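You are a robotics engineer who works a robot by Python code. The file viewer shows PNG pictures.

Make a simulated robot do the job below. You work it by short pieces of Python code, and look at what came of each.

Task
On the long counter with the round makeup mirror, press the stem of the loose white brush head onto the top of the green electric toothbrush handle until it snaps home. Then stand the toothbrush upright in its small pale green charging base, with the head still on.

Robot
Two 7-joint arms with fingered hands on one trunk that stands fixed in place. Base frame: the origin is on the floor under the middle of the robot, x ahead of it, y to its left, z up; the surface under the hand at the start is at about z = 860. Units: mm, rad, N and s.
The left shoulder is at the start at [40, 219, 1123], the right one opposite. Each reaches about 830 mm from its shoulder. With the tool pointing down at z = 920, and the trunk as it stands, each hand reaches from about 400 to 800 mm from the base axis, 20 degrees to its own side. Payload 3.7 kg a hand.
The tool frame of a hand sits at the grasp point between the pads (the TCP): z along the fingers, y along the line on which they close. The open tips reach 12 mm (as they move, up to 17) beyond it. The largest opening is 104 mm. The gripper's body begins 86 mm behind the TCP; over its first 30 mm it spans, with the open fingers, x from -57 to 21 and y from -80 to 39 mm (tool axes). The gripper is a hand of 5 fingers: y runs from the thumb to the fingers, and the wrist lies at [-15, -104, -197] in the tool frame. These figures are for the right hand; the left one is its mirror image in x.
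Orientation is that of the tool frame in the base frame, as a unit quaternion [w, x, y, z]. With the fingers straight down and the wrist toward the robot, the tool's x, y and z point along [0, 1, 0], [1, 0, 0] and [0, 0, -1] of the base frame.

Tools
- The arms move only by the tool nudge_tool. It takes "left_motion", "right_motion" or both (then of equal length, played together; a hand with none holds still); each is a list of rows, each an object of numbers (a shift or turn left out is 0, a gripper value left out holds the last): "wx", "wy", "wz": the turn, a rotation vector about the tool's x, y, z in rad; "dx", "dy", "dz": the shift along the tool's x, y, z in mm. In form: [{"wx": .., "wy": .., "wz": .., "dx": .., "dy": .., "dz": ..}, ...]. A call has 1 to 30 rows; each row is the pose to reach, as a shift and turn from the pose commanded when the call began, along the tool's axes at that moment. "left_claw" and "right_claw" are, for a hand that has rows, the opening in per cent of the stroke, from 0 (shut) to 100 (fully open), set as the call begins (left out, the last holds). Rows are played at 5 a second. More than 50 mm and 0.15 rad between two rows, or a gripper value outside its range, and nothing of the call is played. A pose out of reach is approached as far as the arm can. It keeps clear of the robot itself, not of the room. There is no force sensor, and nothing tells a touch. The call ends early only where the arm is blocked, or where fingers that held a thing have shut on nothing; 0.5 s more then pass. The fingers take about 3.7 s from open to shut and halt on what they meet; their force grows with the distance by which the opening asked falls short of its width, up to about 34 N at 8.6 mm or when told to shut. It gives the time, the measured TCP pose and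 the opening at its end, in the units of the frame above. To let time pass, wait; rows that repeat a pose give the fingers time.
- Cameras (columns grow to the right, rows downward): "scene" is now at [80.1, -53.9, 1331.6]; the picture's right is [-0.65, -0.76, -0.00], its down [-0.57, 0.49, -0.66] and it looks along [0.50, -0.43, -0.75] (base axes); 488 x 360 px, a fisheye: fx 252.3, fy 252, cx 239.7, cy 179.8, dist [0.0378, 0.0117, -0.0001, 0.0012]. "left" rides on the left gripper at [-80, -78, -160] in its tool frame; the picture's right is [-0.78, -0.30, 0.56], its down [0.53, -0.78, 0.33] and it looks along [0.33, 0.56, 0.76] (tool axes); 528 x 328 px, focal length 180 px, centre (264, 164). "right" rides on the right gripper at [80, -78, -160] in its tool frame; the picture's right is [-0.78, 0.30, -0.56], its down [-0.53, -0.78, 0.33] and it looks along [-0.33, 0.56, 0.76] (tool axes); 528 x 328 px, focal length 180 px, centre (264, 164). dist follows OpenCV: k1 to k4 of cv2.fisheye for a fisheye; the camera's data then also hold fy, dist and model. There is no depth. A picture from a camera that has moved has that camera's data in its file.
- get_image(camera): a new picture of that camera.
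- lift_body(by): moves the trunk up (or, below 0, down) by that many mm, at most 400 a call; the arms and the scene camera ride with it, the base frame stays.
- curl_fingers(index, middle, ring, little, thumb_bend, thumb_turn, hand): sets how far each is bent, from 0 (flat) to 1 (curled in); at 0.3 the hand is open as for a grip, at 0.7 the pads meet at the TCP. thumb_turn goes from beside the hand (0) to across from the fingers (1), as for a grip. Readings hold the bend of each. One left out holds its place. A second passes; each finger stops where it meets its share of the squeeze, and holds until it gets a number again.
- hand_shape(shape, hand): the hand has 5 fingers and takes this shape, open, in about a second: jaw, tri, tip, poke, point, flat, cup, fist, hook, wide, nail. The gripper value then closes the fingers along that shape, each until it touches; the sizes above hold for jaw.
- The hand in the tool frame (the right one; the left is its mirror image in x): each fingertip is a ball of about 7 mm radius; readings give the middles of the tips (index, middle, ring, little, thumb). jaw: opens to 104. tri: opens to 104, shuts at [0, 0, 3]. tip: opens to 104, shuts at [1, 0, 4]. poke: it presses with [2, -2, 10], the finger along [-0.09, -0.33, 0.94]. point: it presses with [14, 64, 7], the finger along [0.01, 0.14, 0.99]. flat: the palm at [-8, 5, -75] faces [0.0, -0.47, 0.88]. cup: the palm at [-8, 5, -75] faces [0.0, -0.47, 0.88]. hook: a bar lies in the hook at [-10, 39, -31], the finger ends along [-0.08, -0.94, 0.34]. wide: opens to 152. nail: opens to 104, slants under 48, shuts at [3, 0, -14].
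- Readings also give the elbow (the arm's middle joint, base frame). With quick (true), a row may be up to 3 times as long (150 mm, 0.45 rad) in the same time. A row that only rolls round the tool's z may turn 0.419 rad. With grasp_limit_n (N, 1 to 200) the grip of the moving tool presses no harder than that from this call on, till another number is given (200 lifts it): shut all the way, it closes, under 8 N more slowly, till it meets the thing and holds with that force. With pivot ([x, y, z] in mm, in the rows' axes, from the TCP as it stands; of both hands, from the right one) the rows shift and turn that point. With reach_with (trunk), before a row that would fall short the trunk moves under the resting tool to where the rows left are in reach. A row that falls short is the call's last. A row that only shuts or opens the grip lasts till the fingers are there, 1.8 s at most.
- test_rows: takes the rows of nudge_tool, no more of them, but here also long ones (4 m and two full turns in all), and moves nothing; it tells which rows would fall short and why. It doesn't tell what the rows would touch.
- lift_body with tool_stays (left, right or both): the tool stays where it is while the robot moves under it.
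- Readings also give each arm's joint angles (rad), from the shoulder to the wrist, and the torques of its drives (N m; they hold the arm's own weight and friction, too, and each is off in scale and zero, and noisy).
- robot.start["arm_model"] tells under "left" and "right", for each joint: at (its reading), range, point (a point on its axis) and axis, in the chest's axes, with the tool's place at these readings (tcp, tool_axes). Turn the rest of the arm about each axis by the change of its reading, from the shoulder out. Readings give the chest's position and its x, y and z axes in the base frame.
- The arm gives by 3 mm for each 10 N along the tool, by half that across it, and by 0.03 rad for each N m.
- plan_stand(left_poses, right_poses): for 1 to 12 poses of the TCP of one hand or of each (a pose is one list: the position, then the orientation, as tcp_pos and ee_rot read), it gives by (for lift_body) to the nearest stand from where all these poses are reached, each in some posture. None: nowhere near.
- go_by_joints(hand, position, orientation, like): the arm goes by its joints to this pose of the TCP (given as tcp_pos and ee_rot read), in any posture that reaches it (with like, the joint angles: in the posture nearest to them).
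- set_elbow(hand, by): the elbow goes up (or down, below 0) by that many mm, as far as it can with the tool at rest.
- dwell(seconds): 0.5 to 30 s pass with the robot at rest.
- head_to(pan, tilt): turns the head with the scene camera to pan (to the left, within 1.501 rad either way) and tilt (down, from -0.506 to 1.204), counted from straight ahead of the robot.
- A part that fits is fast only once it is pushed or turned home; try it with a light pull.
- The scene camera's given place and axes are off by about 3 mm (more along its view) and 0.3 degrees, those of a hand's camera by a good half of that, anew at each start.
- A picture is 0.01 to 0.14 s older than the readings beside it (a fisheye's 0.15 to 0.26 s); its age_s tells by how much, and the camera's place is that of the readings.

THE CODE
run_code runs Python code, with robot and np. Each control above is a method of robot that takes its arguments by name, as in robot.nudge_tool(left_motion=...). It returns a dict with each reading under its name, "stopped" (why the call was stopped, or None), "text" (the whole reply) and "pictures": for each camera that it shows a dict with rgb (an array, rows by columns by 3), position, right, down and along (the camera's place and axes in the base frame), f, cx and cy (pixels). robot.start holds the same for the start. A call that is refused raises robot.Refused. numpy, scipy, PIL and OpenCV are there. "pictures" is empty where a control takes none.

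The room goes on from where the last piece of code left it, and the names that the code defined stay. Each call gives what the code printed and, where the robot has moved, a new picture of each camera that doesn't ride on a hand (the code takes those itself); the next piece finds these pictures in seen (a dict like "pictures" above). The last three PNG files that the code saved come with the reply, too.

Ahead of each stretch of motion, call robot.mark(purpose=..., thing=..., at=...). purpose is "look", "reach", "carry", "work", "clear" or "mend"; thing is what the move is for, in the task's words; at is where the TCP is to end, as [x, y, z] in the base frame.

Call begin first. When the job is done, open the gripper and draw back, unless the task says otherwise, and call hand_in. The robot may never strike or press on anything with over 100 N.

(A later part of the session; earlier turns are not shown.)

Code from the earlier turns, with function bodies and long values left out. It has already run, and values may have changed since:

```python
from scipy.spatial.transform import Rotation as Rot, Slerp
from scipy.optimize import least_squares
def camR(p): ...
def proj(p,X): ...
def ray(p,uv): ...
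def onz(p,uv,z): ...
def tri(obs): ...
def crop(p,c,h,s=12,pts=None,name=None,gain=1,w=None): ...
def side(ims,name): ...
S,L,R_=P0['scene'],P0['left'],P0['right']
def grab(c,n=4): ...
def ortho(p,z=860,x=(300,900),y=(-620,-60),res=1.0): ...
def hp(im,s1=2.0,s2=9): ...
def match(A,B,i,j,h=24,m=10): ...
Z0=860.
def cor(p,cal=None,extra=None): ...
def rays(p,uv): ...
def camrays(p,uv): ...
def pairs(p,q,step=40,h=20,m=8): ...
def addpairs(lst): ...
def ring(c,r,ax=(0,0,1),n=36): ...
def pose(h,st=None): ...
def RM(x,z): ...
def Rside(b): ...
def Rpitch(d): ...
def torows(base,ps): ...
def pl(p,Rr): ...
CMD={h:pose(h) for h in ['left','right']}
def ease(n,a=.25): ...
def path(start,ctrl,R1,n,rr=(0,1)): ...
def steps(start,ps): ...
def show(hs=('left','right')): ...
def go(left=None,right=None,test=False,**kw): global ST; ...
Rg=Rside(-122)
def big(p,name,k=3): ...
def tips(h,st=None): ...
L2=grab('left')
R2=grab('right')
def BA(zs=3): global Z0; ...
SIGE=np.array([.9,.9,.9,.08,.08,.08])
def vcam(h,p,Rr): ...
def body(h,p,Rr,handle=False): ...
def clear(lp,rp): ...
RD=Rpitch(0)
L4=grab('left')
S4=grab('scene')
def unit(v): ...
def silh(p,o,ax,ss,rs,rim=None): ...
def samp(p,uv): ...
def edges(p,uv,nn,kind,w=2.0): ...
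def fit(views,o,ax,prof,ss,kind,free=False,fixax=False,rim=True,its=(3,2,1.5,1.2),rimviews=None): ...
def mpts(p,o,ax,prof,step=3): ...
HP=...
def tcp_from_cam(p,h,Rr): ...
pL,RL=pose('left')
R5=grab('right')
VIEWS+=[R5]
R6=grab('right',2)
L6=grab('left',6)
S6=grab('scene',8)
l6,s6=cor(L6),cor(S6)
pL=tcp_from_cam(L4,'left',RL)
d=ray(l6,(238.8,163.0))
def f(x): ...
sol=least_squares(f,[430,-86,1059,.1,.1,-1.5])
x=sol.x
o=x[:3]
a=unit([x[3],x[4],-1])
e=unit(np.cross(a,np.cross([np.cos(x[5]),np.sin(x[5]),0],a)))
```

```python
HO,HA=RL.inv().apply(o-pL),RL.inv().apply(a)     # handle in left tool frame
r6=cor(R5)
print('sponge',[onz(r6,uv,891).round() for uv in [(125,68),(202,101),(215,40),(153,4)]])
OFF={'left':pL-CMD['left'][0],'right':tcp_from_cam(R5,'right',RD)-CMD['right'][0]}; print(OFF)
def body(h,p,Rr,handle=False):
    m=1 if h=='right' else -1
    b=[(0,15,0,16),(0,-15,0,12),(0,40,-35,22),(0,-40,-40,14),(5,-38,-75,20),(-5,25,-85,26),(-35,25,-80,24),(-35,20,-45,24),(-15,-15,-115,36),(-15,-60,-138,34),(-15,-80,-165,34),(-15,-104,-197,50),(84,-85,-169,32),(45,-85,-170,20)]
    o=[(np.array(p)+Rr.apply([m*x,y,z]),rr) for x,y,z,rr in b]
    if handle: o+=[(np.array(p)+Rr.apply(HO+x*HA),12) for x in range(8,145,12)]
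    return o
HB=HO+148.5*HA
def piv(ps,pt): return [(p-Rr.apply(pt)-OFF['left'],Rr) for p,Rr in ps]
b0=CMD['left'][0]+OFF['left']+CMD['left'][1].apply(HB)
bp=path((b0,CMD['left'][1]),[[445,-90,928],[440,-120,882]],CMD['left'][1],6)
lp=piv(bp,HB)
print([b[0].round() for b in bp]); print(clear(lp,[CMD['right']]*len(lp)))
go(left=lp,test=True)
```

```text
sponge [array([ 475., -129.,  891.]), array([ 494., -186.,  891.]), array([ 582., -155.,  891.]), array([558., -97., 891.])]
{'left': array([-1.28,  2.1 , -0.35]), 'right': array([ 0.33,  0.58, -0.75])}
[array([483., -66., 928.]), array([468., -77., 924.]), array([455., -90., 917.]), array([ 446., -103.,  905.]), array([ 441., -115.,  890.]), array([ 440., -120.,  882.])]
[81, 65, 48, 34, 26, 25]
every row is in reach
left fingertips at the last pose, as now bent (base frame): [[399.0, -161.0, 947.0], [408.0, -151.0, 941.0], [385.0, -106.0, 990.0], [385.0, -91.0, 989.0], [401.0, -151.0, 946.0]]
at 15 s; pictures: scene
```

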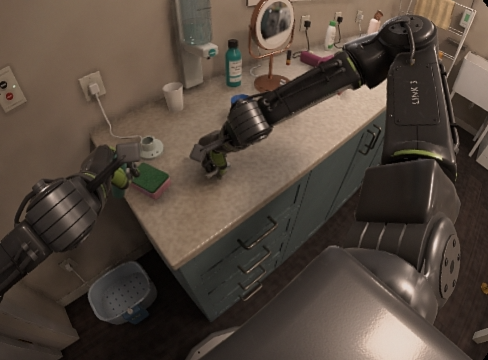

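```python
robot.mark(purpose='mend',thing='green electric toothbrush handle',at=[445,-203,940])
go(left=lp)
L7=grab('left',3);R7=grab('right',3);S7=grab('scene',3)
big(L7,'a.png');big(R7,'b.png');big(S7,'c.png')
```

```text
t 17.2 stopped None chest [1.7, -2.9, 1123.1]
left [ 398.3 -156.1  945.3] err [-0.47  3.54  1.33] roterr deg [-0.13  0.24 -0.04] gap 1.1
    fingertips [[-9.1, -2.9, 0.3], [8.5, 7.4, 4.1], [25.3, -3.9, -65.4], [36.8, -4.5, -71.7], [3.4, 3.4, -2.6]]
    bend [0.73, 0.69, 1.0, 1.0, 0.7, 1.0]
    joint angles [1.208, 0.106, -1.442, 2.089, 0.286, -1.571, 1.81]
    joint torques [15.85, -1.29, 6.96, 2.42, -1.31, 0.45, 0.01]
    elbow [336.6, 234.4, 1014.4]
at 17 s; pictures: scene, a.png, b.png, c.png
```

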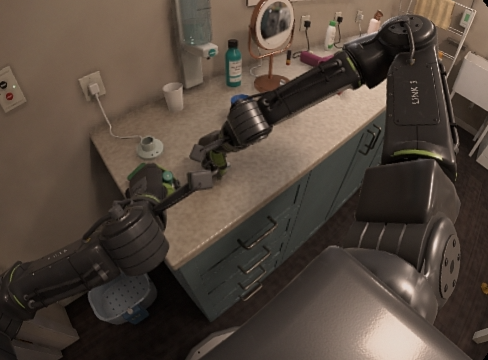

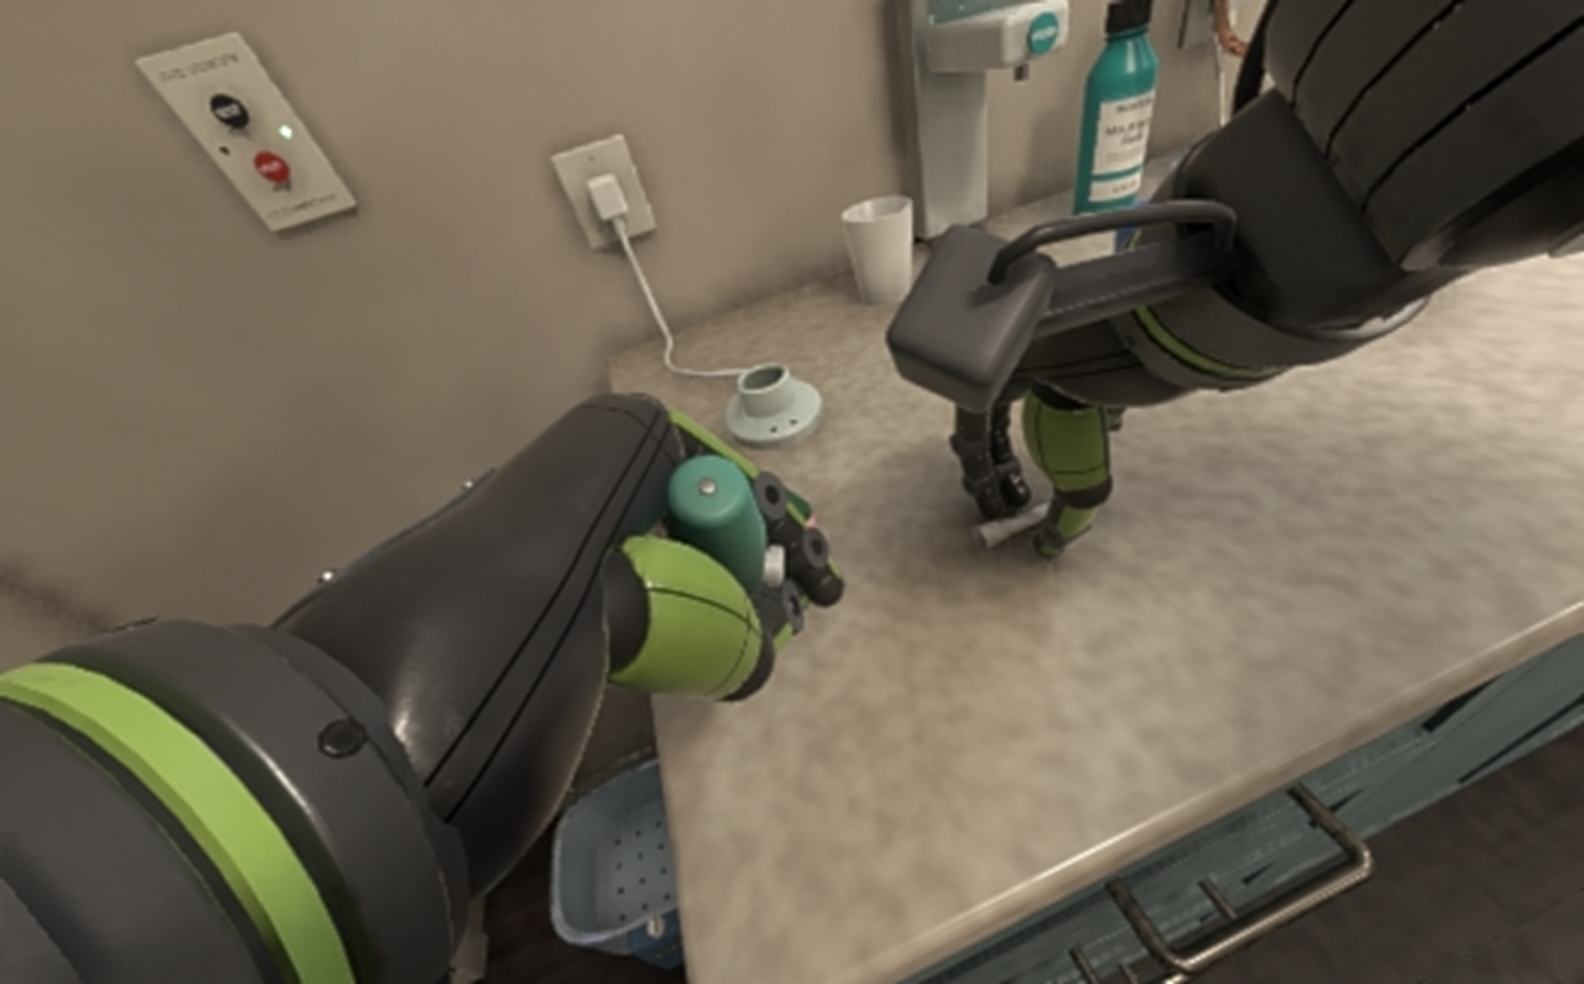

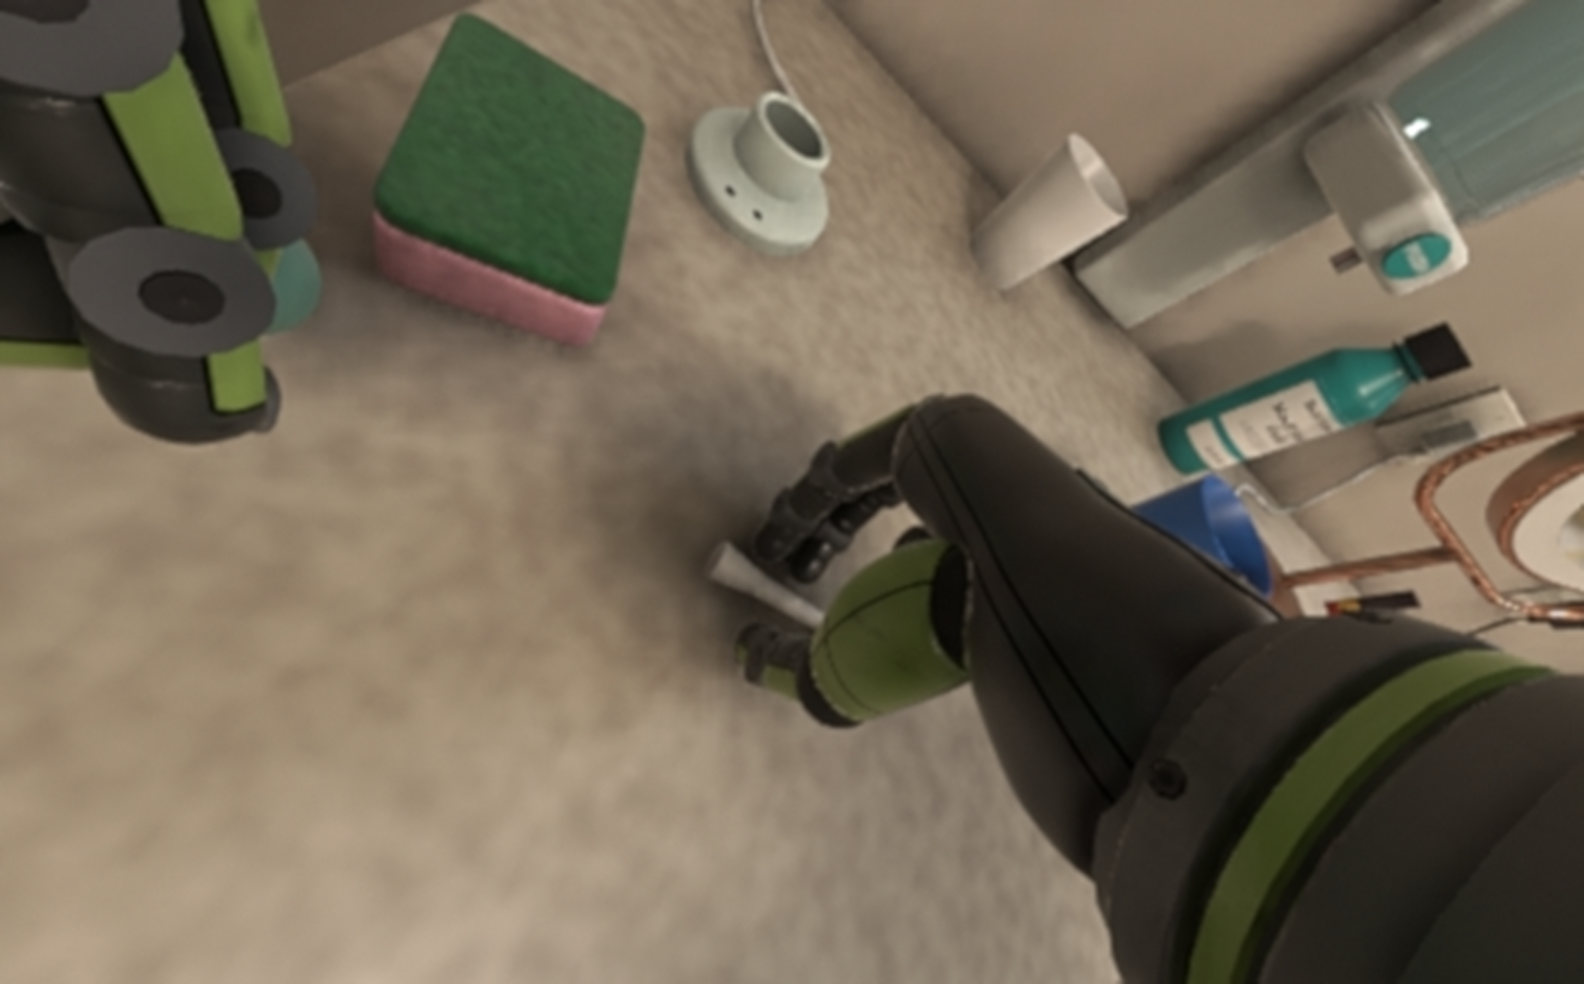

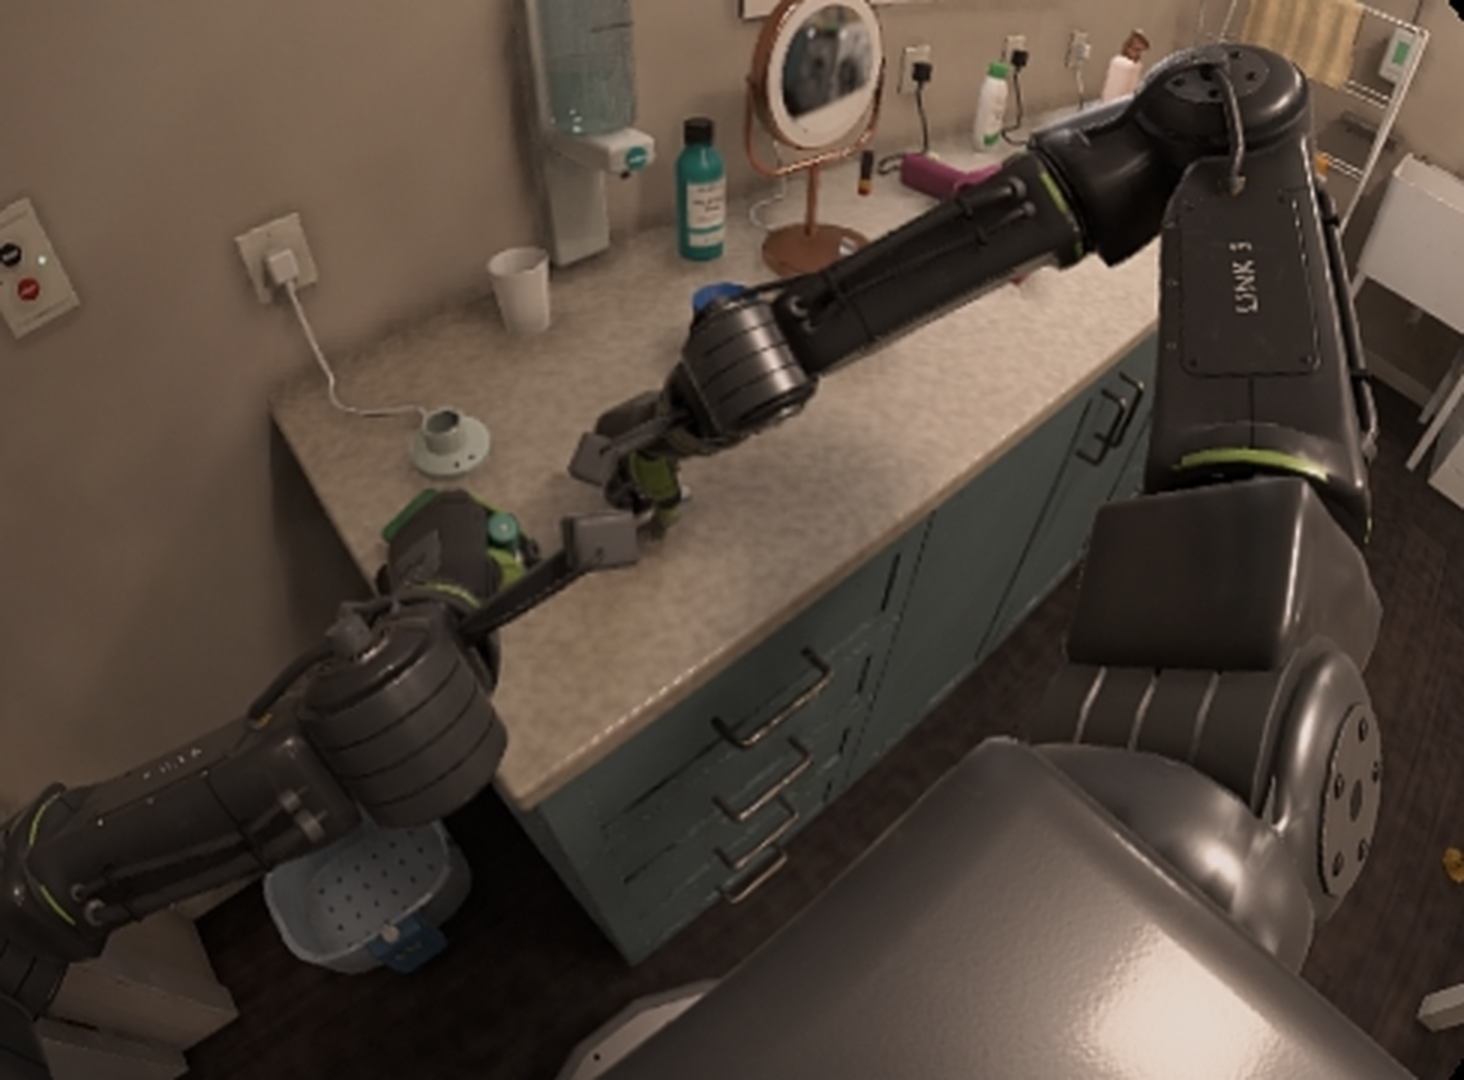

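```python
def loc(p,refs=(1,2,6,7)):
    # refine one picture's pose on the counter texture
    p['extra']=np.zeros(6); M=[(cor(VIEWS[i]),pairs(VIEWS[i],p)) for i in refs]; M=[(v,m) for v,m in M if m is not None]
    if not M: print('no match'); return cor(p)
    def hit(v,d): d=d@camR(v); return (v['position']+d*((Z0-v['position'][2])/d[:,2])[:,None])[:,:2]
    T=[hit(v,m[0]) for v,m in M]
    f=lambda e:np.r_[e/SIGE,np.concatenate([((hit(cor(p,None,e),m[1])-t)/.5).ravel() for (v,m),t in zip(M,T)])]
    s=least_squares(f,np.zeros(6),loss='soft_l1'); p['extra']=s.x; print(p['cam'],'loc',s.x,sum(len(t) for t in T),np.median(np.abs(s.fun[6:])*.5).round(2)); return cor(p)
l7,r7,s7=loc(L7),loc(R7),loc(S7)
pL=tcp_from_cam(L7,'left',RL);print(pL)
o,a=pL+RL.apply(HO),RL.apply(HA)
ov=lambda p,o,a:np.vstack([mpts(p,o,a,HP),ring(o+148.5*a,13.2,a)])
side([crop(l7,(243,180),32,11,ov(l7,o,a),w=30,gain=1.5),crop(s7,(168,178),18,16,ov(s7,o,a),gain=2.4,w=16),crop(r7,(96,96),24,12,ov(r7,o,a),gain=1.5)],'a.png')
```

```text
left loc [ 0.09 -0.3  -0.87 -0.01 -0.07 -0.04] 75 0.15
right loc [ 0.43  0.86  0.23 -0.01  0.01  0.01] 116 0.16
scene loc [-0.09 -0.16 -0.05 -0.03 -0.01  0.02] 120 0.16
[ 397.95 -156.03  945.01]
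at 17 s; pictures: a.png
```

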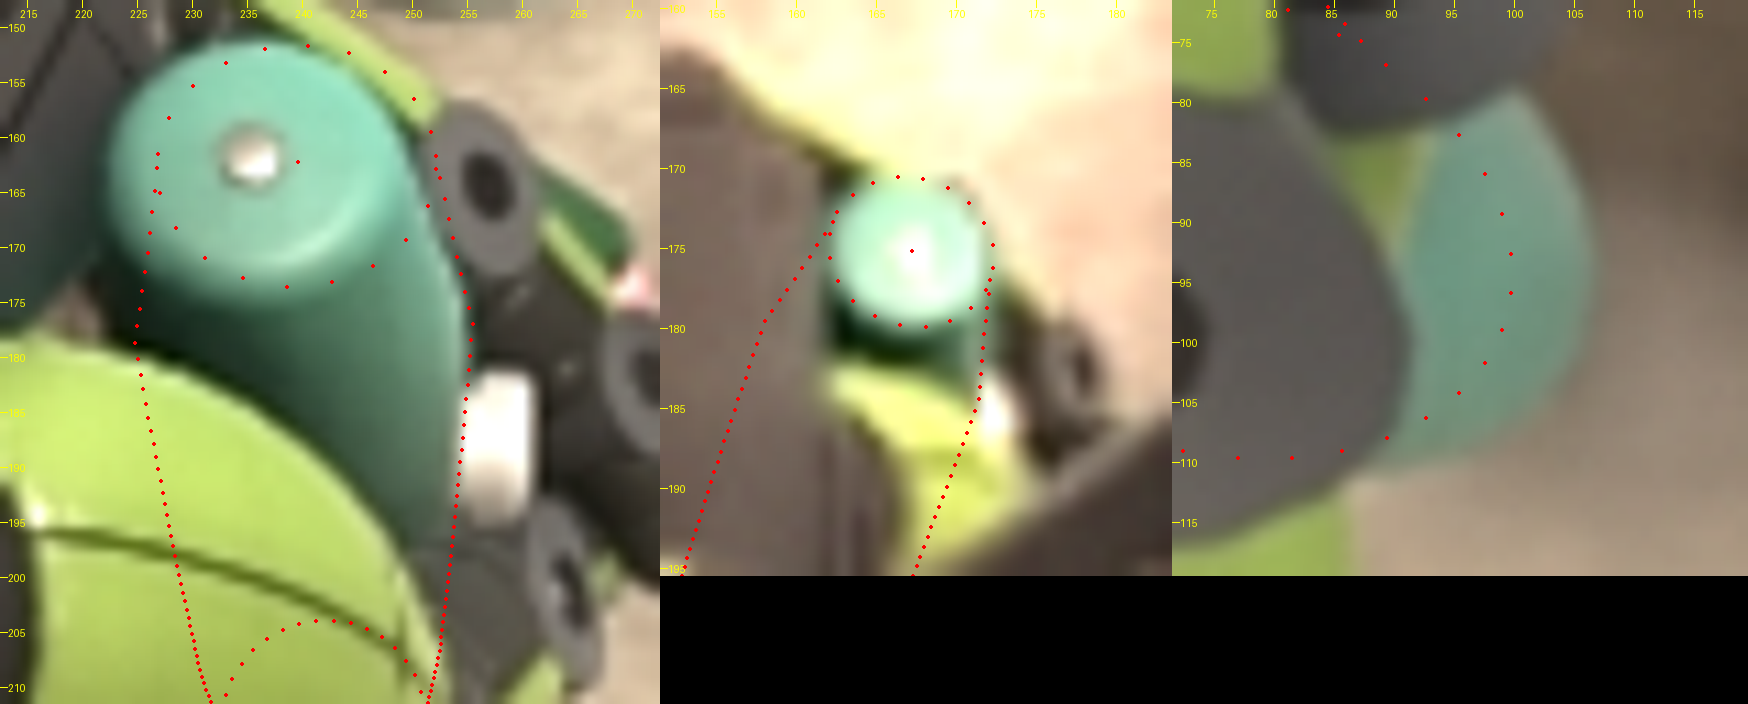

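```python
def f(x):
    o=x[:3];a=unit([x[3],x[4],-1]);b=o+148.3*a
    e=unit(np.cross(a,np.cross([np.cos(x[5]),np.sin(x[5]),0],a)));bt=o+54*a+16*e
    rg=proj(l7,ring(o+a*.7,8.9,a,72)); rb=proj(r7,ring(b,13.3,a,72)); rs=proj(l7,ring(o+27*a,12.95,a,72))
    return np.r_[rg[:,0].min()-222.3,rg[:,0].max()-248.8,rg[:,1].min()-151.3,rg[:,1].max()-174,rb[:,1].max()-110.8,rb[:,0].max()-106.6,rs[:,0].max()-255,.5*(proj(l7,bt)[0]-[257.7,188.4]),.5*(proj(s7,bt)[0]-[172.3,185.8]),2*(proj(s7,o)[0]-[166.9,175.2])]
sol=least_squares(f,np.r_[o,.46,.2,-1.9]);x=sol.x;o=x[:3];a=unit([x[3],x[4],-1]);print(x,sol.fun,'bottom',o+148.5*a,'tilt',np.degrees(np.arccos(-a[2])))
print(np.sqrt(np.diag(np.linalg.inv(sol.jac.T@sol.jac)))*.4)
Rc=CMD['left'][1];OFF['left']=pL-CMD['left'][0]
HO,HA=Rc.inv().apply(o-pL),Rc.inv().apply(a);HB=HO+148.5*HA;print(HO,HA)
HE=Rc.inv().apply(unit(np.cross(a,np.cross([np.cos(x[5]),np.sin(x[5]),0],a))))
def align(u,v): u=unit(u);v=unit(v);c=np.cross(u,v);return Rot.from_rotvec(c/max(np.linalg.norm(c),1e-9)*np.arctan2(np.linalg.norm(c),u@v))
RV=align(a,[0,0,-1])*Rc; e=RV.apply(HE);print('button dir',np.degrees(np.arctan2(e[1],e[0])))
b0=o+148.5*a
bp=path((b0,Rc),[[450,-130,876],[452,-185,870]],RV,8)
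lp=piv(bp,HB);print(steps(CMD['left'],lp),clear(lp,[CMD['right']]*len(lp)),lp[-1][0])
go(left=lp,test=True)
c=vcam('left',*lp[-1]);print(c['position'],lp[-1][0]+RV.apply([15,-104,-197]))
```

```text
[ 373.88 -143.28 1021.22    0.5     0.14   -2.01] [ 0.2   0.15 -0.5   0.22  0.1   0.03 -0.46 -0.09 -0.09 -0.44  0.25  0.09
  0.26] bottom [ 439.51 -124.55  889.33] tilt 27.36062274159827
[0.78 0.16 0.65 0.   0.   0.05]
[-26.1   -2.72 -76.56] [0.58 0.17 0.8 ]
button dir -111.85923895441559
(np.float64(13.49329895856595), 0.07571235290412985) [23, 26, 30, 26, 22, 19, 19, 19] [ 441.09 -211.58  940.75]
every row is in reach
left fingertips at the last pose, as now bent (base frame): [[440.0, -216.0, 946.0], [448.0, -206.0, 933.0], [447.0, -151.0, 980.0], [446.0, -138.0, 978.0], [444.0, -205.0, 942.0]]
[ 395.65 -179.93 1127.89] [ 371.91  -79.58 1107.01]
at 17 s; pictures: scene
```

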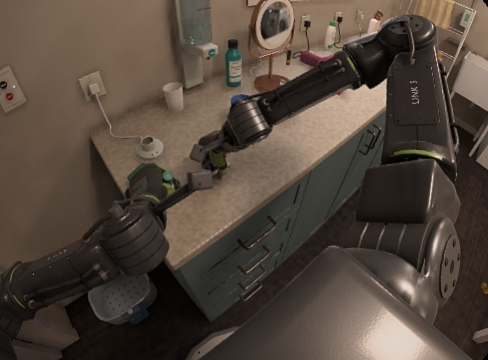

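```python
go(left=lp)
def look(n=3):
    global Lc,Rc_,Sc,lc,rc,sc
    Lc,Rc_,Sc=grab('left',n),grab('right',n),grab('scene',n); lc,rc,sc=loc(Lc),loc(Rc_),loc(Sc)
look()
pL=tcp_from_cam(Lc,'left',RV);print(pL)
o,a=pL+RV.apply(HO),RV.apply(HA)
side([crop(lc,(243,180),36,11,ov(lc,o,a),w=34,gain=1.5),crop(sc,proj(sc,o+70*a)[0],40,10,ov(sc,o,a),gain=2,w=30)],'a.png')
crop(rc,(170,100),100,5,ov(rc,o,a),gain=1.3,name='b.png',w=120)
```

```text
t 19.5 stopped None chest [1.8, -3.0, 1123.1]
left [ 439.1 -210.   941.1] err [-1.99  1.58  0.35] roterr deg [-0.11  0.19 -0.05] gap 1.1
    fingertips [[-6.7, -2.2, 1.3], [8.5, 7.4, 4.1], [25.3, -3.9, -65.8], [36.8, -4.5, -71.7], [5.3, 3.2, -2.6]]
    bend [0.73, 0.69, 1.0, 1.0, 0.71, 1.0]
    joint angles [1.183, -0.002, -1.208, 1.663, 0.738, -1.349, 1.684]
    joint torques [18.26, -1.93, 6.96, 3.27, -0.72, 0.97, 0.03]
    elbow [335.7, 200.1, 1008.4]
left loc [-0.41  0.9  -1.07 -0.13  0.08  0.03] 126 0.12
right loc [ 1.1  -0.09  0.85 -0.01 -0.02 -0.02] 103 0.16
scene loc [-0.2  -0.38  0.05 -0.04  0.01  0.02] 91 0.16
[ 440.4  -208.98  941.31]
at 20 s; pictures: scene, a.png, b.png
```

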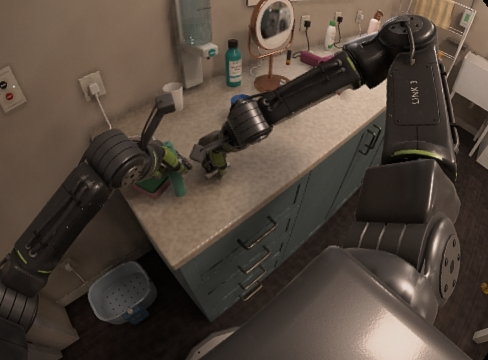

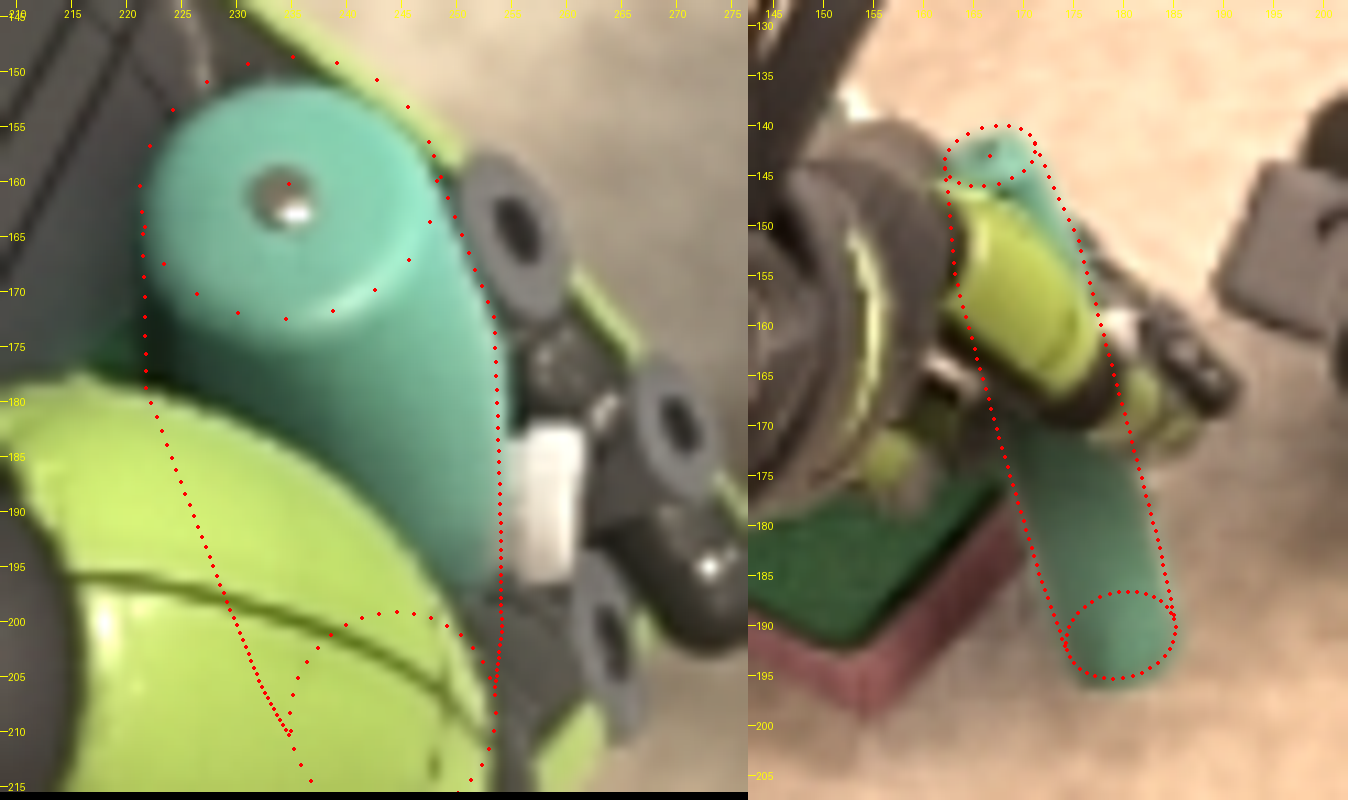

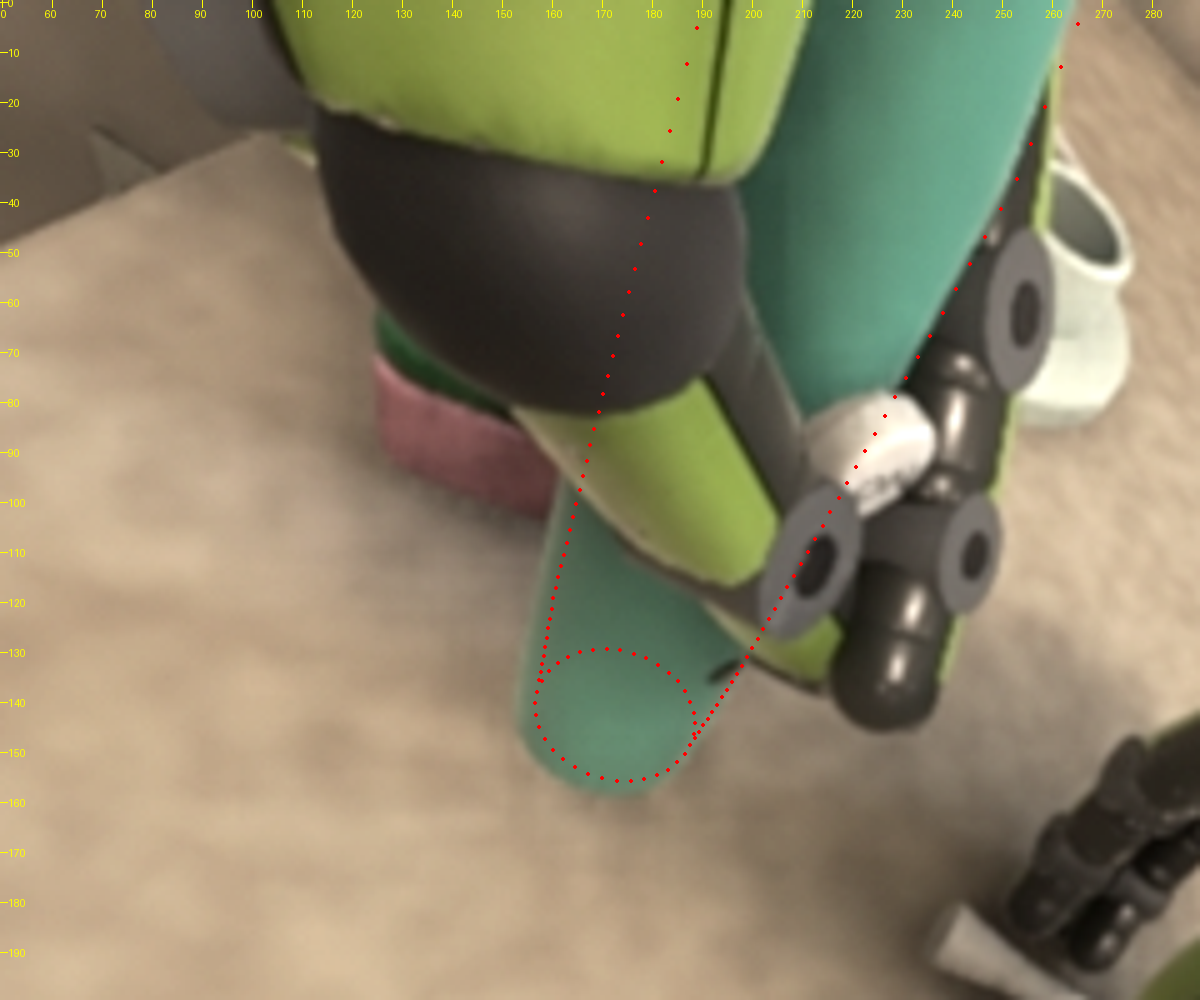

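```python
o0=tri([(lc,(234.7,162.5)),(sc,(166.6,143.1))]);print(o0)
o,a,_=fit([lc,rc,sc],o+[-1.5,.7,0],a+[-.008,.006,0],HP,np.arange(2,147,2.),'green',its=(4,3,2,1.5))
def fb(views,b,a,r=13.3):
    return fit(views,b,-a,([0,30,60],[r,13.8,13.8]),np.arange(1,45,2.),'green',free=True,fixax=True,its=(3,2,1.5))
b,_,pb=fb([rc,sc],o+148.3*a,a);print('len',np.linalg.norm(b-o),'tilt',np.degrees(unit(b-o)[:2]))
side([crop(lc,(243,180),30,10,ov(lc,o,a),w=30,gain=1.3),crop(sc,proj(sc,o+70*a)[0],36,10,ov(sc,o,a),gain=1.7,w=22),crop(rc,(175,130),36,10,ov(rc,o,a),gain=1.3)],'a.png')
```

```text
(array([ 449.55, -185.13, 1020.12]), [array([-0.38, -0.09]), array([ 0.13, -0.  ])])
fit o [ 449.87 -185.72 1018.79] ax [  2.62  -0.11 -99.97] r [ 9.03 10.66 12.94 13.27 13.76 14.07 13.4 ] n [40, 31, 55] mad 0.34
fit o [ 456.16 -186.57  859.73] ax [-2.62  0.11 99.97] r [13.23 12.47 14.81] n [19, 45] mad 0.17
len 159.18759115473773 tilt [ 2.26 -0.3 ]
at 20 s; pictures: a.png
```

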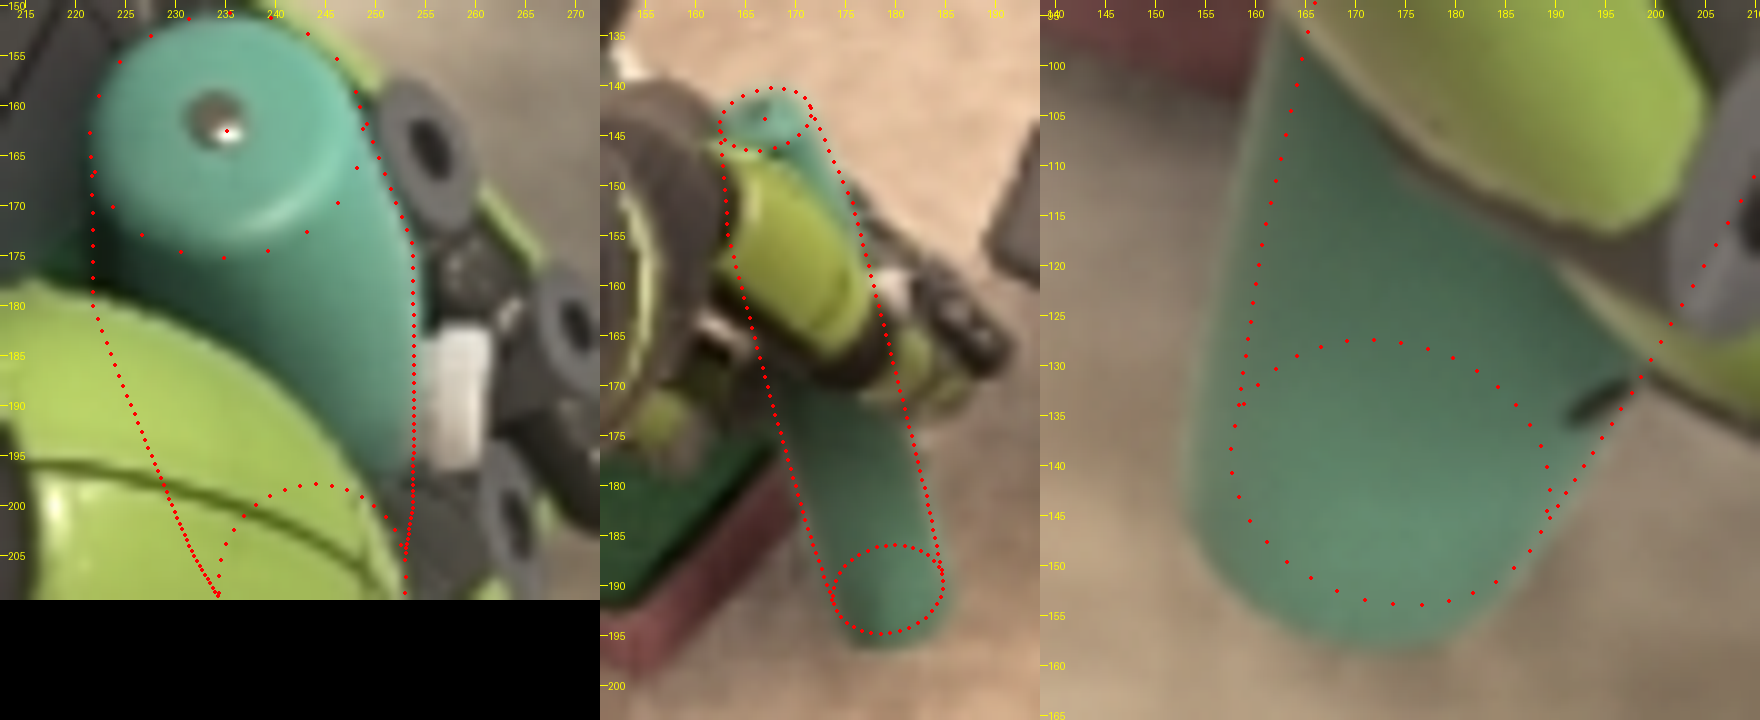

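```python
def ringres(p,c,r,a,uvs):
    q=proj(p,ring(c,r,a,360)); cen=q.mean(0); out=[]
    for u in uvs:
        d=np.linalg.norm(q-u,axis=1);k=d.argmin();t=unit(q[(k+1)%360]-q[k-1]);n=np.array([t[1],-t[0]]);n*=np.sign(n@(q[k]-cen));out.append((u-q[k])@n)
    return np.array(out)
o=np.array([449.7,-185.4,1019.5])
eR=np.array([(152.6,144),(155,150.3),(160,155),(166,158),(172,159),(179,158),(184,154.5),(187.6,149.8)]);eS=np.array([(175,195),(179,196.6),(183.5,195),(185.4,191)])
for wl in (0,1):
    f=lambda x:np.r_[ringres(rc,x[:3],x[3],x[:3]-o,eR),ringres(sc,x[:3],x[3],x[:3]-o,eS),wl*(np.linalg.norm(x[:3]-o)-147.7)]
    sol=least_squares(f,[450,-183,870,13.5]);b=sol.x[:3];print(sol.x,sol.fun,np.linalg.norm(b-o),np.degrees(unit(b-o)[:2]))
```

```text
[ 449.88 -185.5   869.14   14.54] [-0.05  0.07 -0.04  0.11  0.17  0.26 -0.23  0.15  0.05 -0.06 -0.36 -0.79
  0.  ] 150.3564819886662 [ 0.07 -0.04]
[ 448.81 -185.69  871.61   14.48] [-0.27 -0.02 -0.05  0.16  0.23  0.29 -0.25  0.07  0.42  0.39 -0.04 -0.89
  0.19] 147.88924396097119 [-0.34 -0.11]
at 20 s; pictures: none, as the robot has not moved
```

```python
print('button',tri([(lc,(257.7,189.3)),(sc,(179.6,160.3)),(rc,(222.5,91))]))
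# finger joints of the curled ring finger from the earlier top view
p2=tcp_from_cam(L2,'left',Rg)
R2['extra']=R_['extra']
for n,uv,dz in [('ringPIP',(194.5,159.5),25),('ringDIP',(183,162),25),('thumbIP',(170.5,175),-6),('idxPIP',(207.5,149),-14),('idxDIP',(212,159.5),-14)]: print(n,Rg.inv().apply(onz(cor(R2),uv,p2[2]-dz)-p2))
g=CMD['left'][0]+[0,0,-10.8]
go(left=path(CMD['left'],[g],RV,3))
look()
o=np.array([449.5,-185.5,1008.7]);a=np.array([0,0,-1.])
side([crop(lc,(243,180),30,10,ov(lc,o,a),w=30,gain=1.3),crop(sc,proj(sc,o+70*a)[0],36,10,ov(sc,o,a),gain=1.7,w=22),crop(rc,(175,135),36,10,np.vstack([ring([449.5,-185.5,Z0],14.5)]),gain=1.3)],'a.png')
```

```text
button (array([ 442.88, -200.55,  967.1 ]), [array([ 0.11, -0.03]), array([0.14, 0.42]), array([ 1.11, -1.46])])
ringPIP [ 25.    24.55 -35.43]
ringDIP [ 25.    -0.36 -39.61]
thumbIP [ -6.   -43.24 -17.7 ]
idxPIP [-14.    44.98 -37.22]
idxDIP [-14.   41.8 -12.4]

t 20.6 stopped None chest [3.1, -2.3, 1123.2]
left [ 439.9 -210.5  931.4] err [-1.19  1.08  1.45] roterr deg [-0.12  0.04  0.  ] gap 0.9
    fingertips [[-6.7, -2.2, 1.3], [8.5, 7.4, 4.1], [24.9, -3.2, -65.6], [36.8, -4.5, -71.7], [5.3, 3.2, -2.6]]
    bend [0.73, 0.69, 1.0, 1.0, 0.72, 1.0]
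    joint angles [1.164, 0.003, -1.22, 1.66, 0.719, -1.332, 1.682]
    joint torques [18.21, -2.68, 6.64, 2.3, -0.52, 0.65, -0.1]
    elbow [334.1, 196.3, 1003.8]
left loc [ 0.03 -0.49  0.53  0.    0.07  0.08] 131 0.13
right loc [ 0.12 -0.29  0.49 -0.01 -0.04 -0.  ] 106 0.17
scene loc [-0.12 -0.25  0.07 -0.03  0.01  0.02] 89 0.12
at 21 s; pictures: scene, a.png
```

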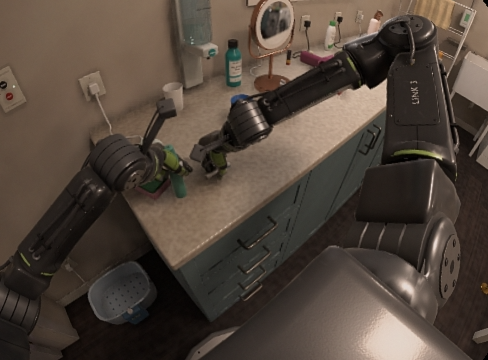

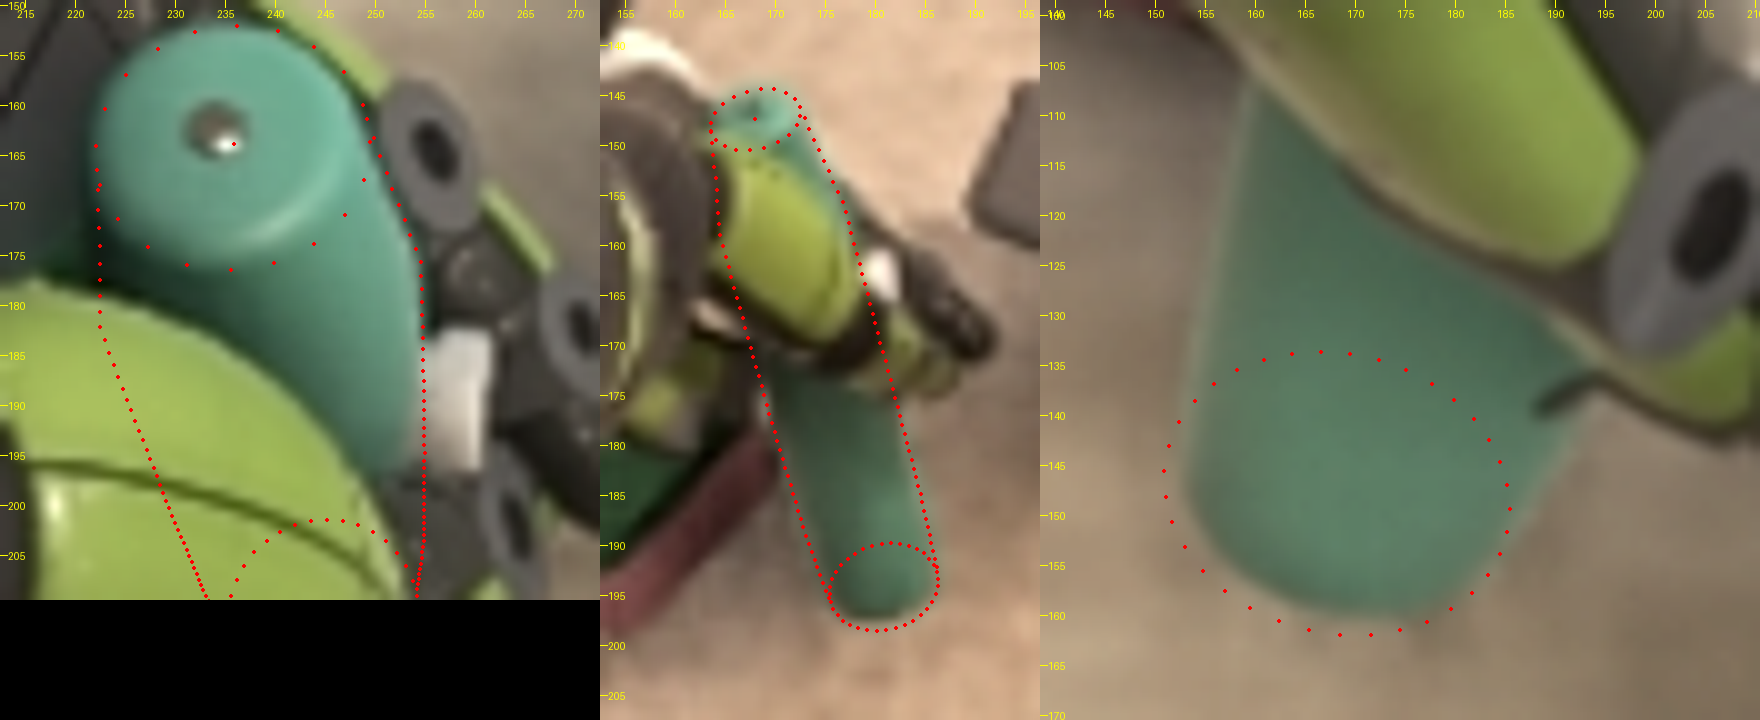

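```python
HC=np.array([450,-185.6,960.])
pL=tcp_from_cam(Lc,'left',RV);OFF['left']=pL-CMD['left'][0];print(OFF)
def fing(gap):
    d=(gap-56)/2
    return dict(idx=([(-12,32,-82),(-9,45+d*.5,-37),(-9,42+d*.8,-12),(-9,35+d,3.5)],8),mid=([(7,32,-84),(8,46+d*.5,-39),(8,43+d*.8,-13),(8.5,36+d,4)],8),
      ring=([(23,28,-82),(25,25,-35),(25,0,-39),(25,-7,-54)],8.5),lit=([(42,24,-85),(39,20,-48),(38,-1,-50),(37,-8,-62)],8),
      th=([(0,-50-d*.5,-50),(0,-43-d*.8,-18),(0,-36.4-d,2.7)],10),thb=([(-5,-38,-85),(-3,-46-d*.4,-62)],17),palm=([(-6,22,-86),(-3,-15,-112)],15))
def fclear(p,Rr,gap,c=None):
    c=HC if c is None else c;out={}
    for k,(pp_,r) in fing(gap).items():
        pp_=np.array(pp_,float);q=np.vstack([np.linspace(pp_[i],pp_[i+1],8) for i in range(len(pp_)-1)]);q=p+Rr.apply(q)
        rad=np.hypot(q[:,0]-c[0],q[:,1]-c[1])-np.interp(1008.5-q[:,2],*HP);dz=np.maximum(q[:,2]-1008.5,0)
        out[k]=round(float((np.where(dz>0,np.hypot(np.maximum(rad,0),dz),rad)-r).min()))
    return out
Rg=Rside(-108);zg=Rg.apply([0,0,1]);yg=Rg.apply([0,1,0])
p1=pL-zg*4+yg*4
print(fclear(pL,RV,0),fclear(pL,RV,30),fclear(pL,RV,64),fclear(p1,RV,64))
G=HC-zg*4.5
pp=path((p1,RV),[p1-zg*18+[0,0,8],G],Rg,10)
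for p,Rr in pp: print(p.round(),fclear(p,Rr,64))
print(steps((p1,RV),pp),clear(pp,[CMD['right']]*10))
lp=[(p-OFF['left'],Rr) for p,Rr in pp];go(left=lp,test=True)
```

```text
{'left': array([-0.24,  2.96,  0.96]), 'right': array([ 0.33,  0.58, -0.75])}
{'idx': 5, 'mid': -6, 'ring': -3, 'lit': 15, 'th': 5, 'thb': 6, 'palm': 7} {'idx': 13, 'mid': 2, 'ring': -3, 'lit': 15, 'th': 16, 'thb': 12, 'palm': 7} {'idx': 19, 'mid': 14, 'ring': -3, 'lit': 15, 'th': 28, 'thb': 14, 'palm': 7} {'idx': 24, 'mid': 17, 'ring': 0, 'lit': 18, 'th': 23, 'thb': 12, 'palm': 13}
[ 446. -205.  932.] {'idx': 25, 'mid': 17, 'ring': 2, 'lit': 20, 'th': 23, 'thb': 14, 'palm': 16}
[ 447. -202.  933.] {'idx': 24, 'mid': 17, 'ring': 6, 'lit': 24, 'th': 21, 'thb': 18, 'palm': 23}
[ 448. -198.  936.] {'idx': 23, 'mid': 18, 'ring': 11, 'lit': 28, 'th': 19, 'thb': 23, 'palm': 31}
[ 449. -195.  939.] {'idx': 22, 'mid': 18, 'ring': 15, 'lit': 32, 'th': 17, 'thb': 28, 'palm': 39}
[ 450. -191.  942.] {'idx': 21, 'mid': 18, 'ring': 18, 'lit': 34, 'th': 16, 'thb': 35, 'palm': 46}
[ 451. -188.  946.] {'idx': 20, 'mid': 19, 'ring': 20, 'lit': 35, 'th': 16, 'thb': 40, 'palm': 53}
[ 451. -186.  950.] {'idx': 19, 'mid': 19, 'ring': 21, 'lit': 35, 'th': 16, 'thb': 45, 'palm': 58}
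[ 451. -183.  955.] {'idx': 19, 'mid': 19, 'ring': 21, 'lit': 34, 'th': 16, 'thb': 49, 'palm': 62}
[ 451. -182.  959.] {'idx': 18, 'mid': 19, 'ring': 21, 'lit': 33, 'th': 17, 'thb': 51, 'palm': 64}
[ 451. -181.  960.] {'idx': 18, 'mid': 19, 'ring': 21, 'lit': 32, 'th': 17, 'thb': 52, 'palm': 65}
(np.float64(5.209355058509226), 0.1229064249255648) [32, 39, 49, 56, 58, 54, 49, 43, 39, 38]
every row is in reach
left fingertips at the last pose, as now bent (base frame): [[449.0, -182.0, 967.0], [458.0, -188.0, 952.0], [469.0, -118.0, 935.0], [469.0, -113.0, 923.0], [455.0, -181.0, 955.0]]
at 21 s; pictures: scene
```

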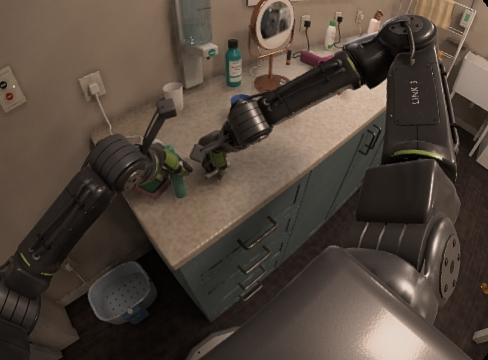

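```python
c0=CMD['left'][0];d=p1-pL-zg*1
go(left=[(c0+d*t,RV) for t in (.03,.08,.15,.25,.4,.6,.8,1)],left_claw=60)
look()
o=np.array([450,-185.6,1008.4])
side([crop(lc,(243,180),30,10,ov(lc,o,a),w=30,gain=1.3),crop(sc,proj(sc,o+70*a)[0],36,10,ov(sc,o,a),gain=1.7,w=22),crop(rc,(185,105),72,5,ov(rc,o,a),gain=1.3)],'a.png')
```

```text
t 23.4 stopped None chest [3.1, -2.3, 1123.2]
left [ 446.9 -204.5  931.7] err [0.46 3.56 1.75] roterr deg [-0.12  0.04  0.  ] gap 61.1
    fingertips [[-8.6, 37.7, 3.7], [9.4, 39.3, 3.4], [25.3, -7.5, -55.1], [36.4, -8.2, -62.2], [-0.1, -38.7, 3.1]]
    bend [0.46, 0.46, 0.95, 0.96, 0.47, 1.0]
    joint angles [1.168, 0.01, -1.213, 1.649, 0.728, -1.325, 1.663]
    joint torques [18.74, -2.02, 6.77, 2.76, -0.47, 0.86, -0.09]
    elbow [335.2, 206.4, 1003.9]
left loc [ 0.3   0.38 -0.2  -0.01  0.04 -0.01] 118 0.13
right loc [ 0.1  -0.38  0.51 -0.03 -0.03  0.01] 102 0.15
scene loc [-0.19 -0.16  0.   -0.03  0.    0.02] 93 0.14
at 23 s; pictures: scene, a.png
```

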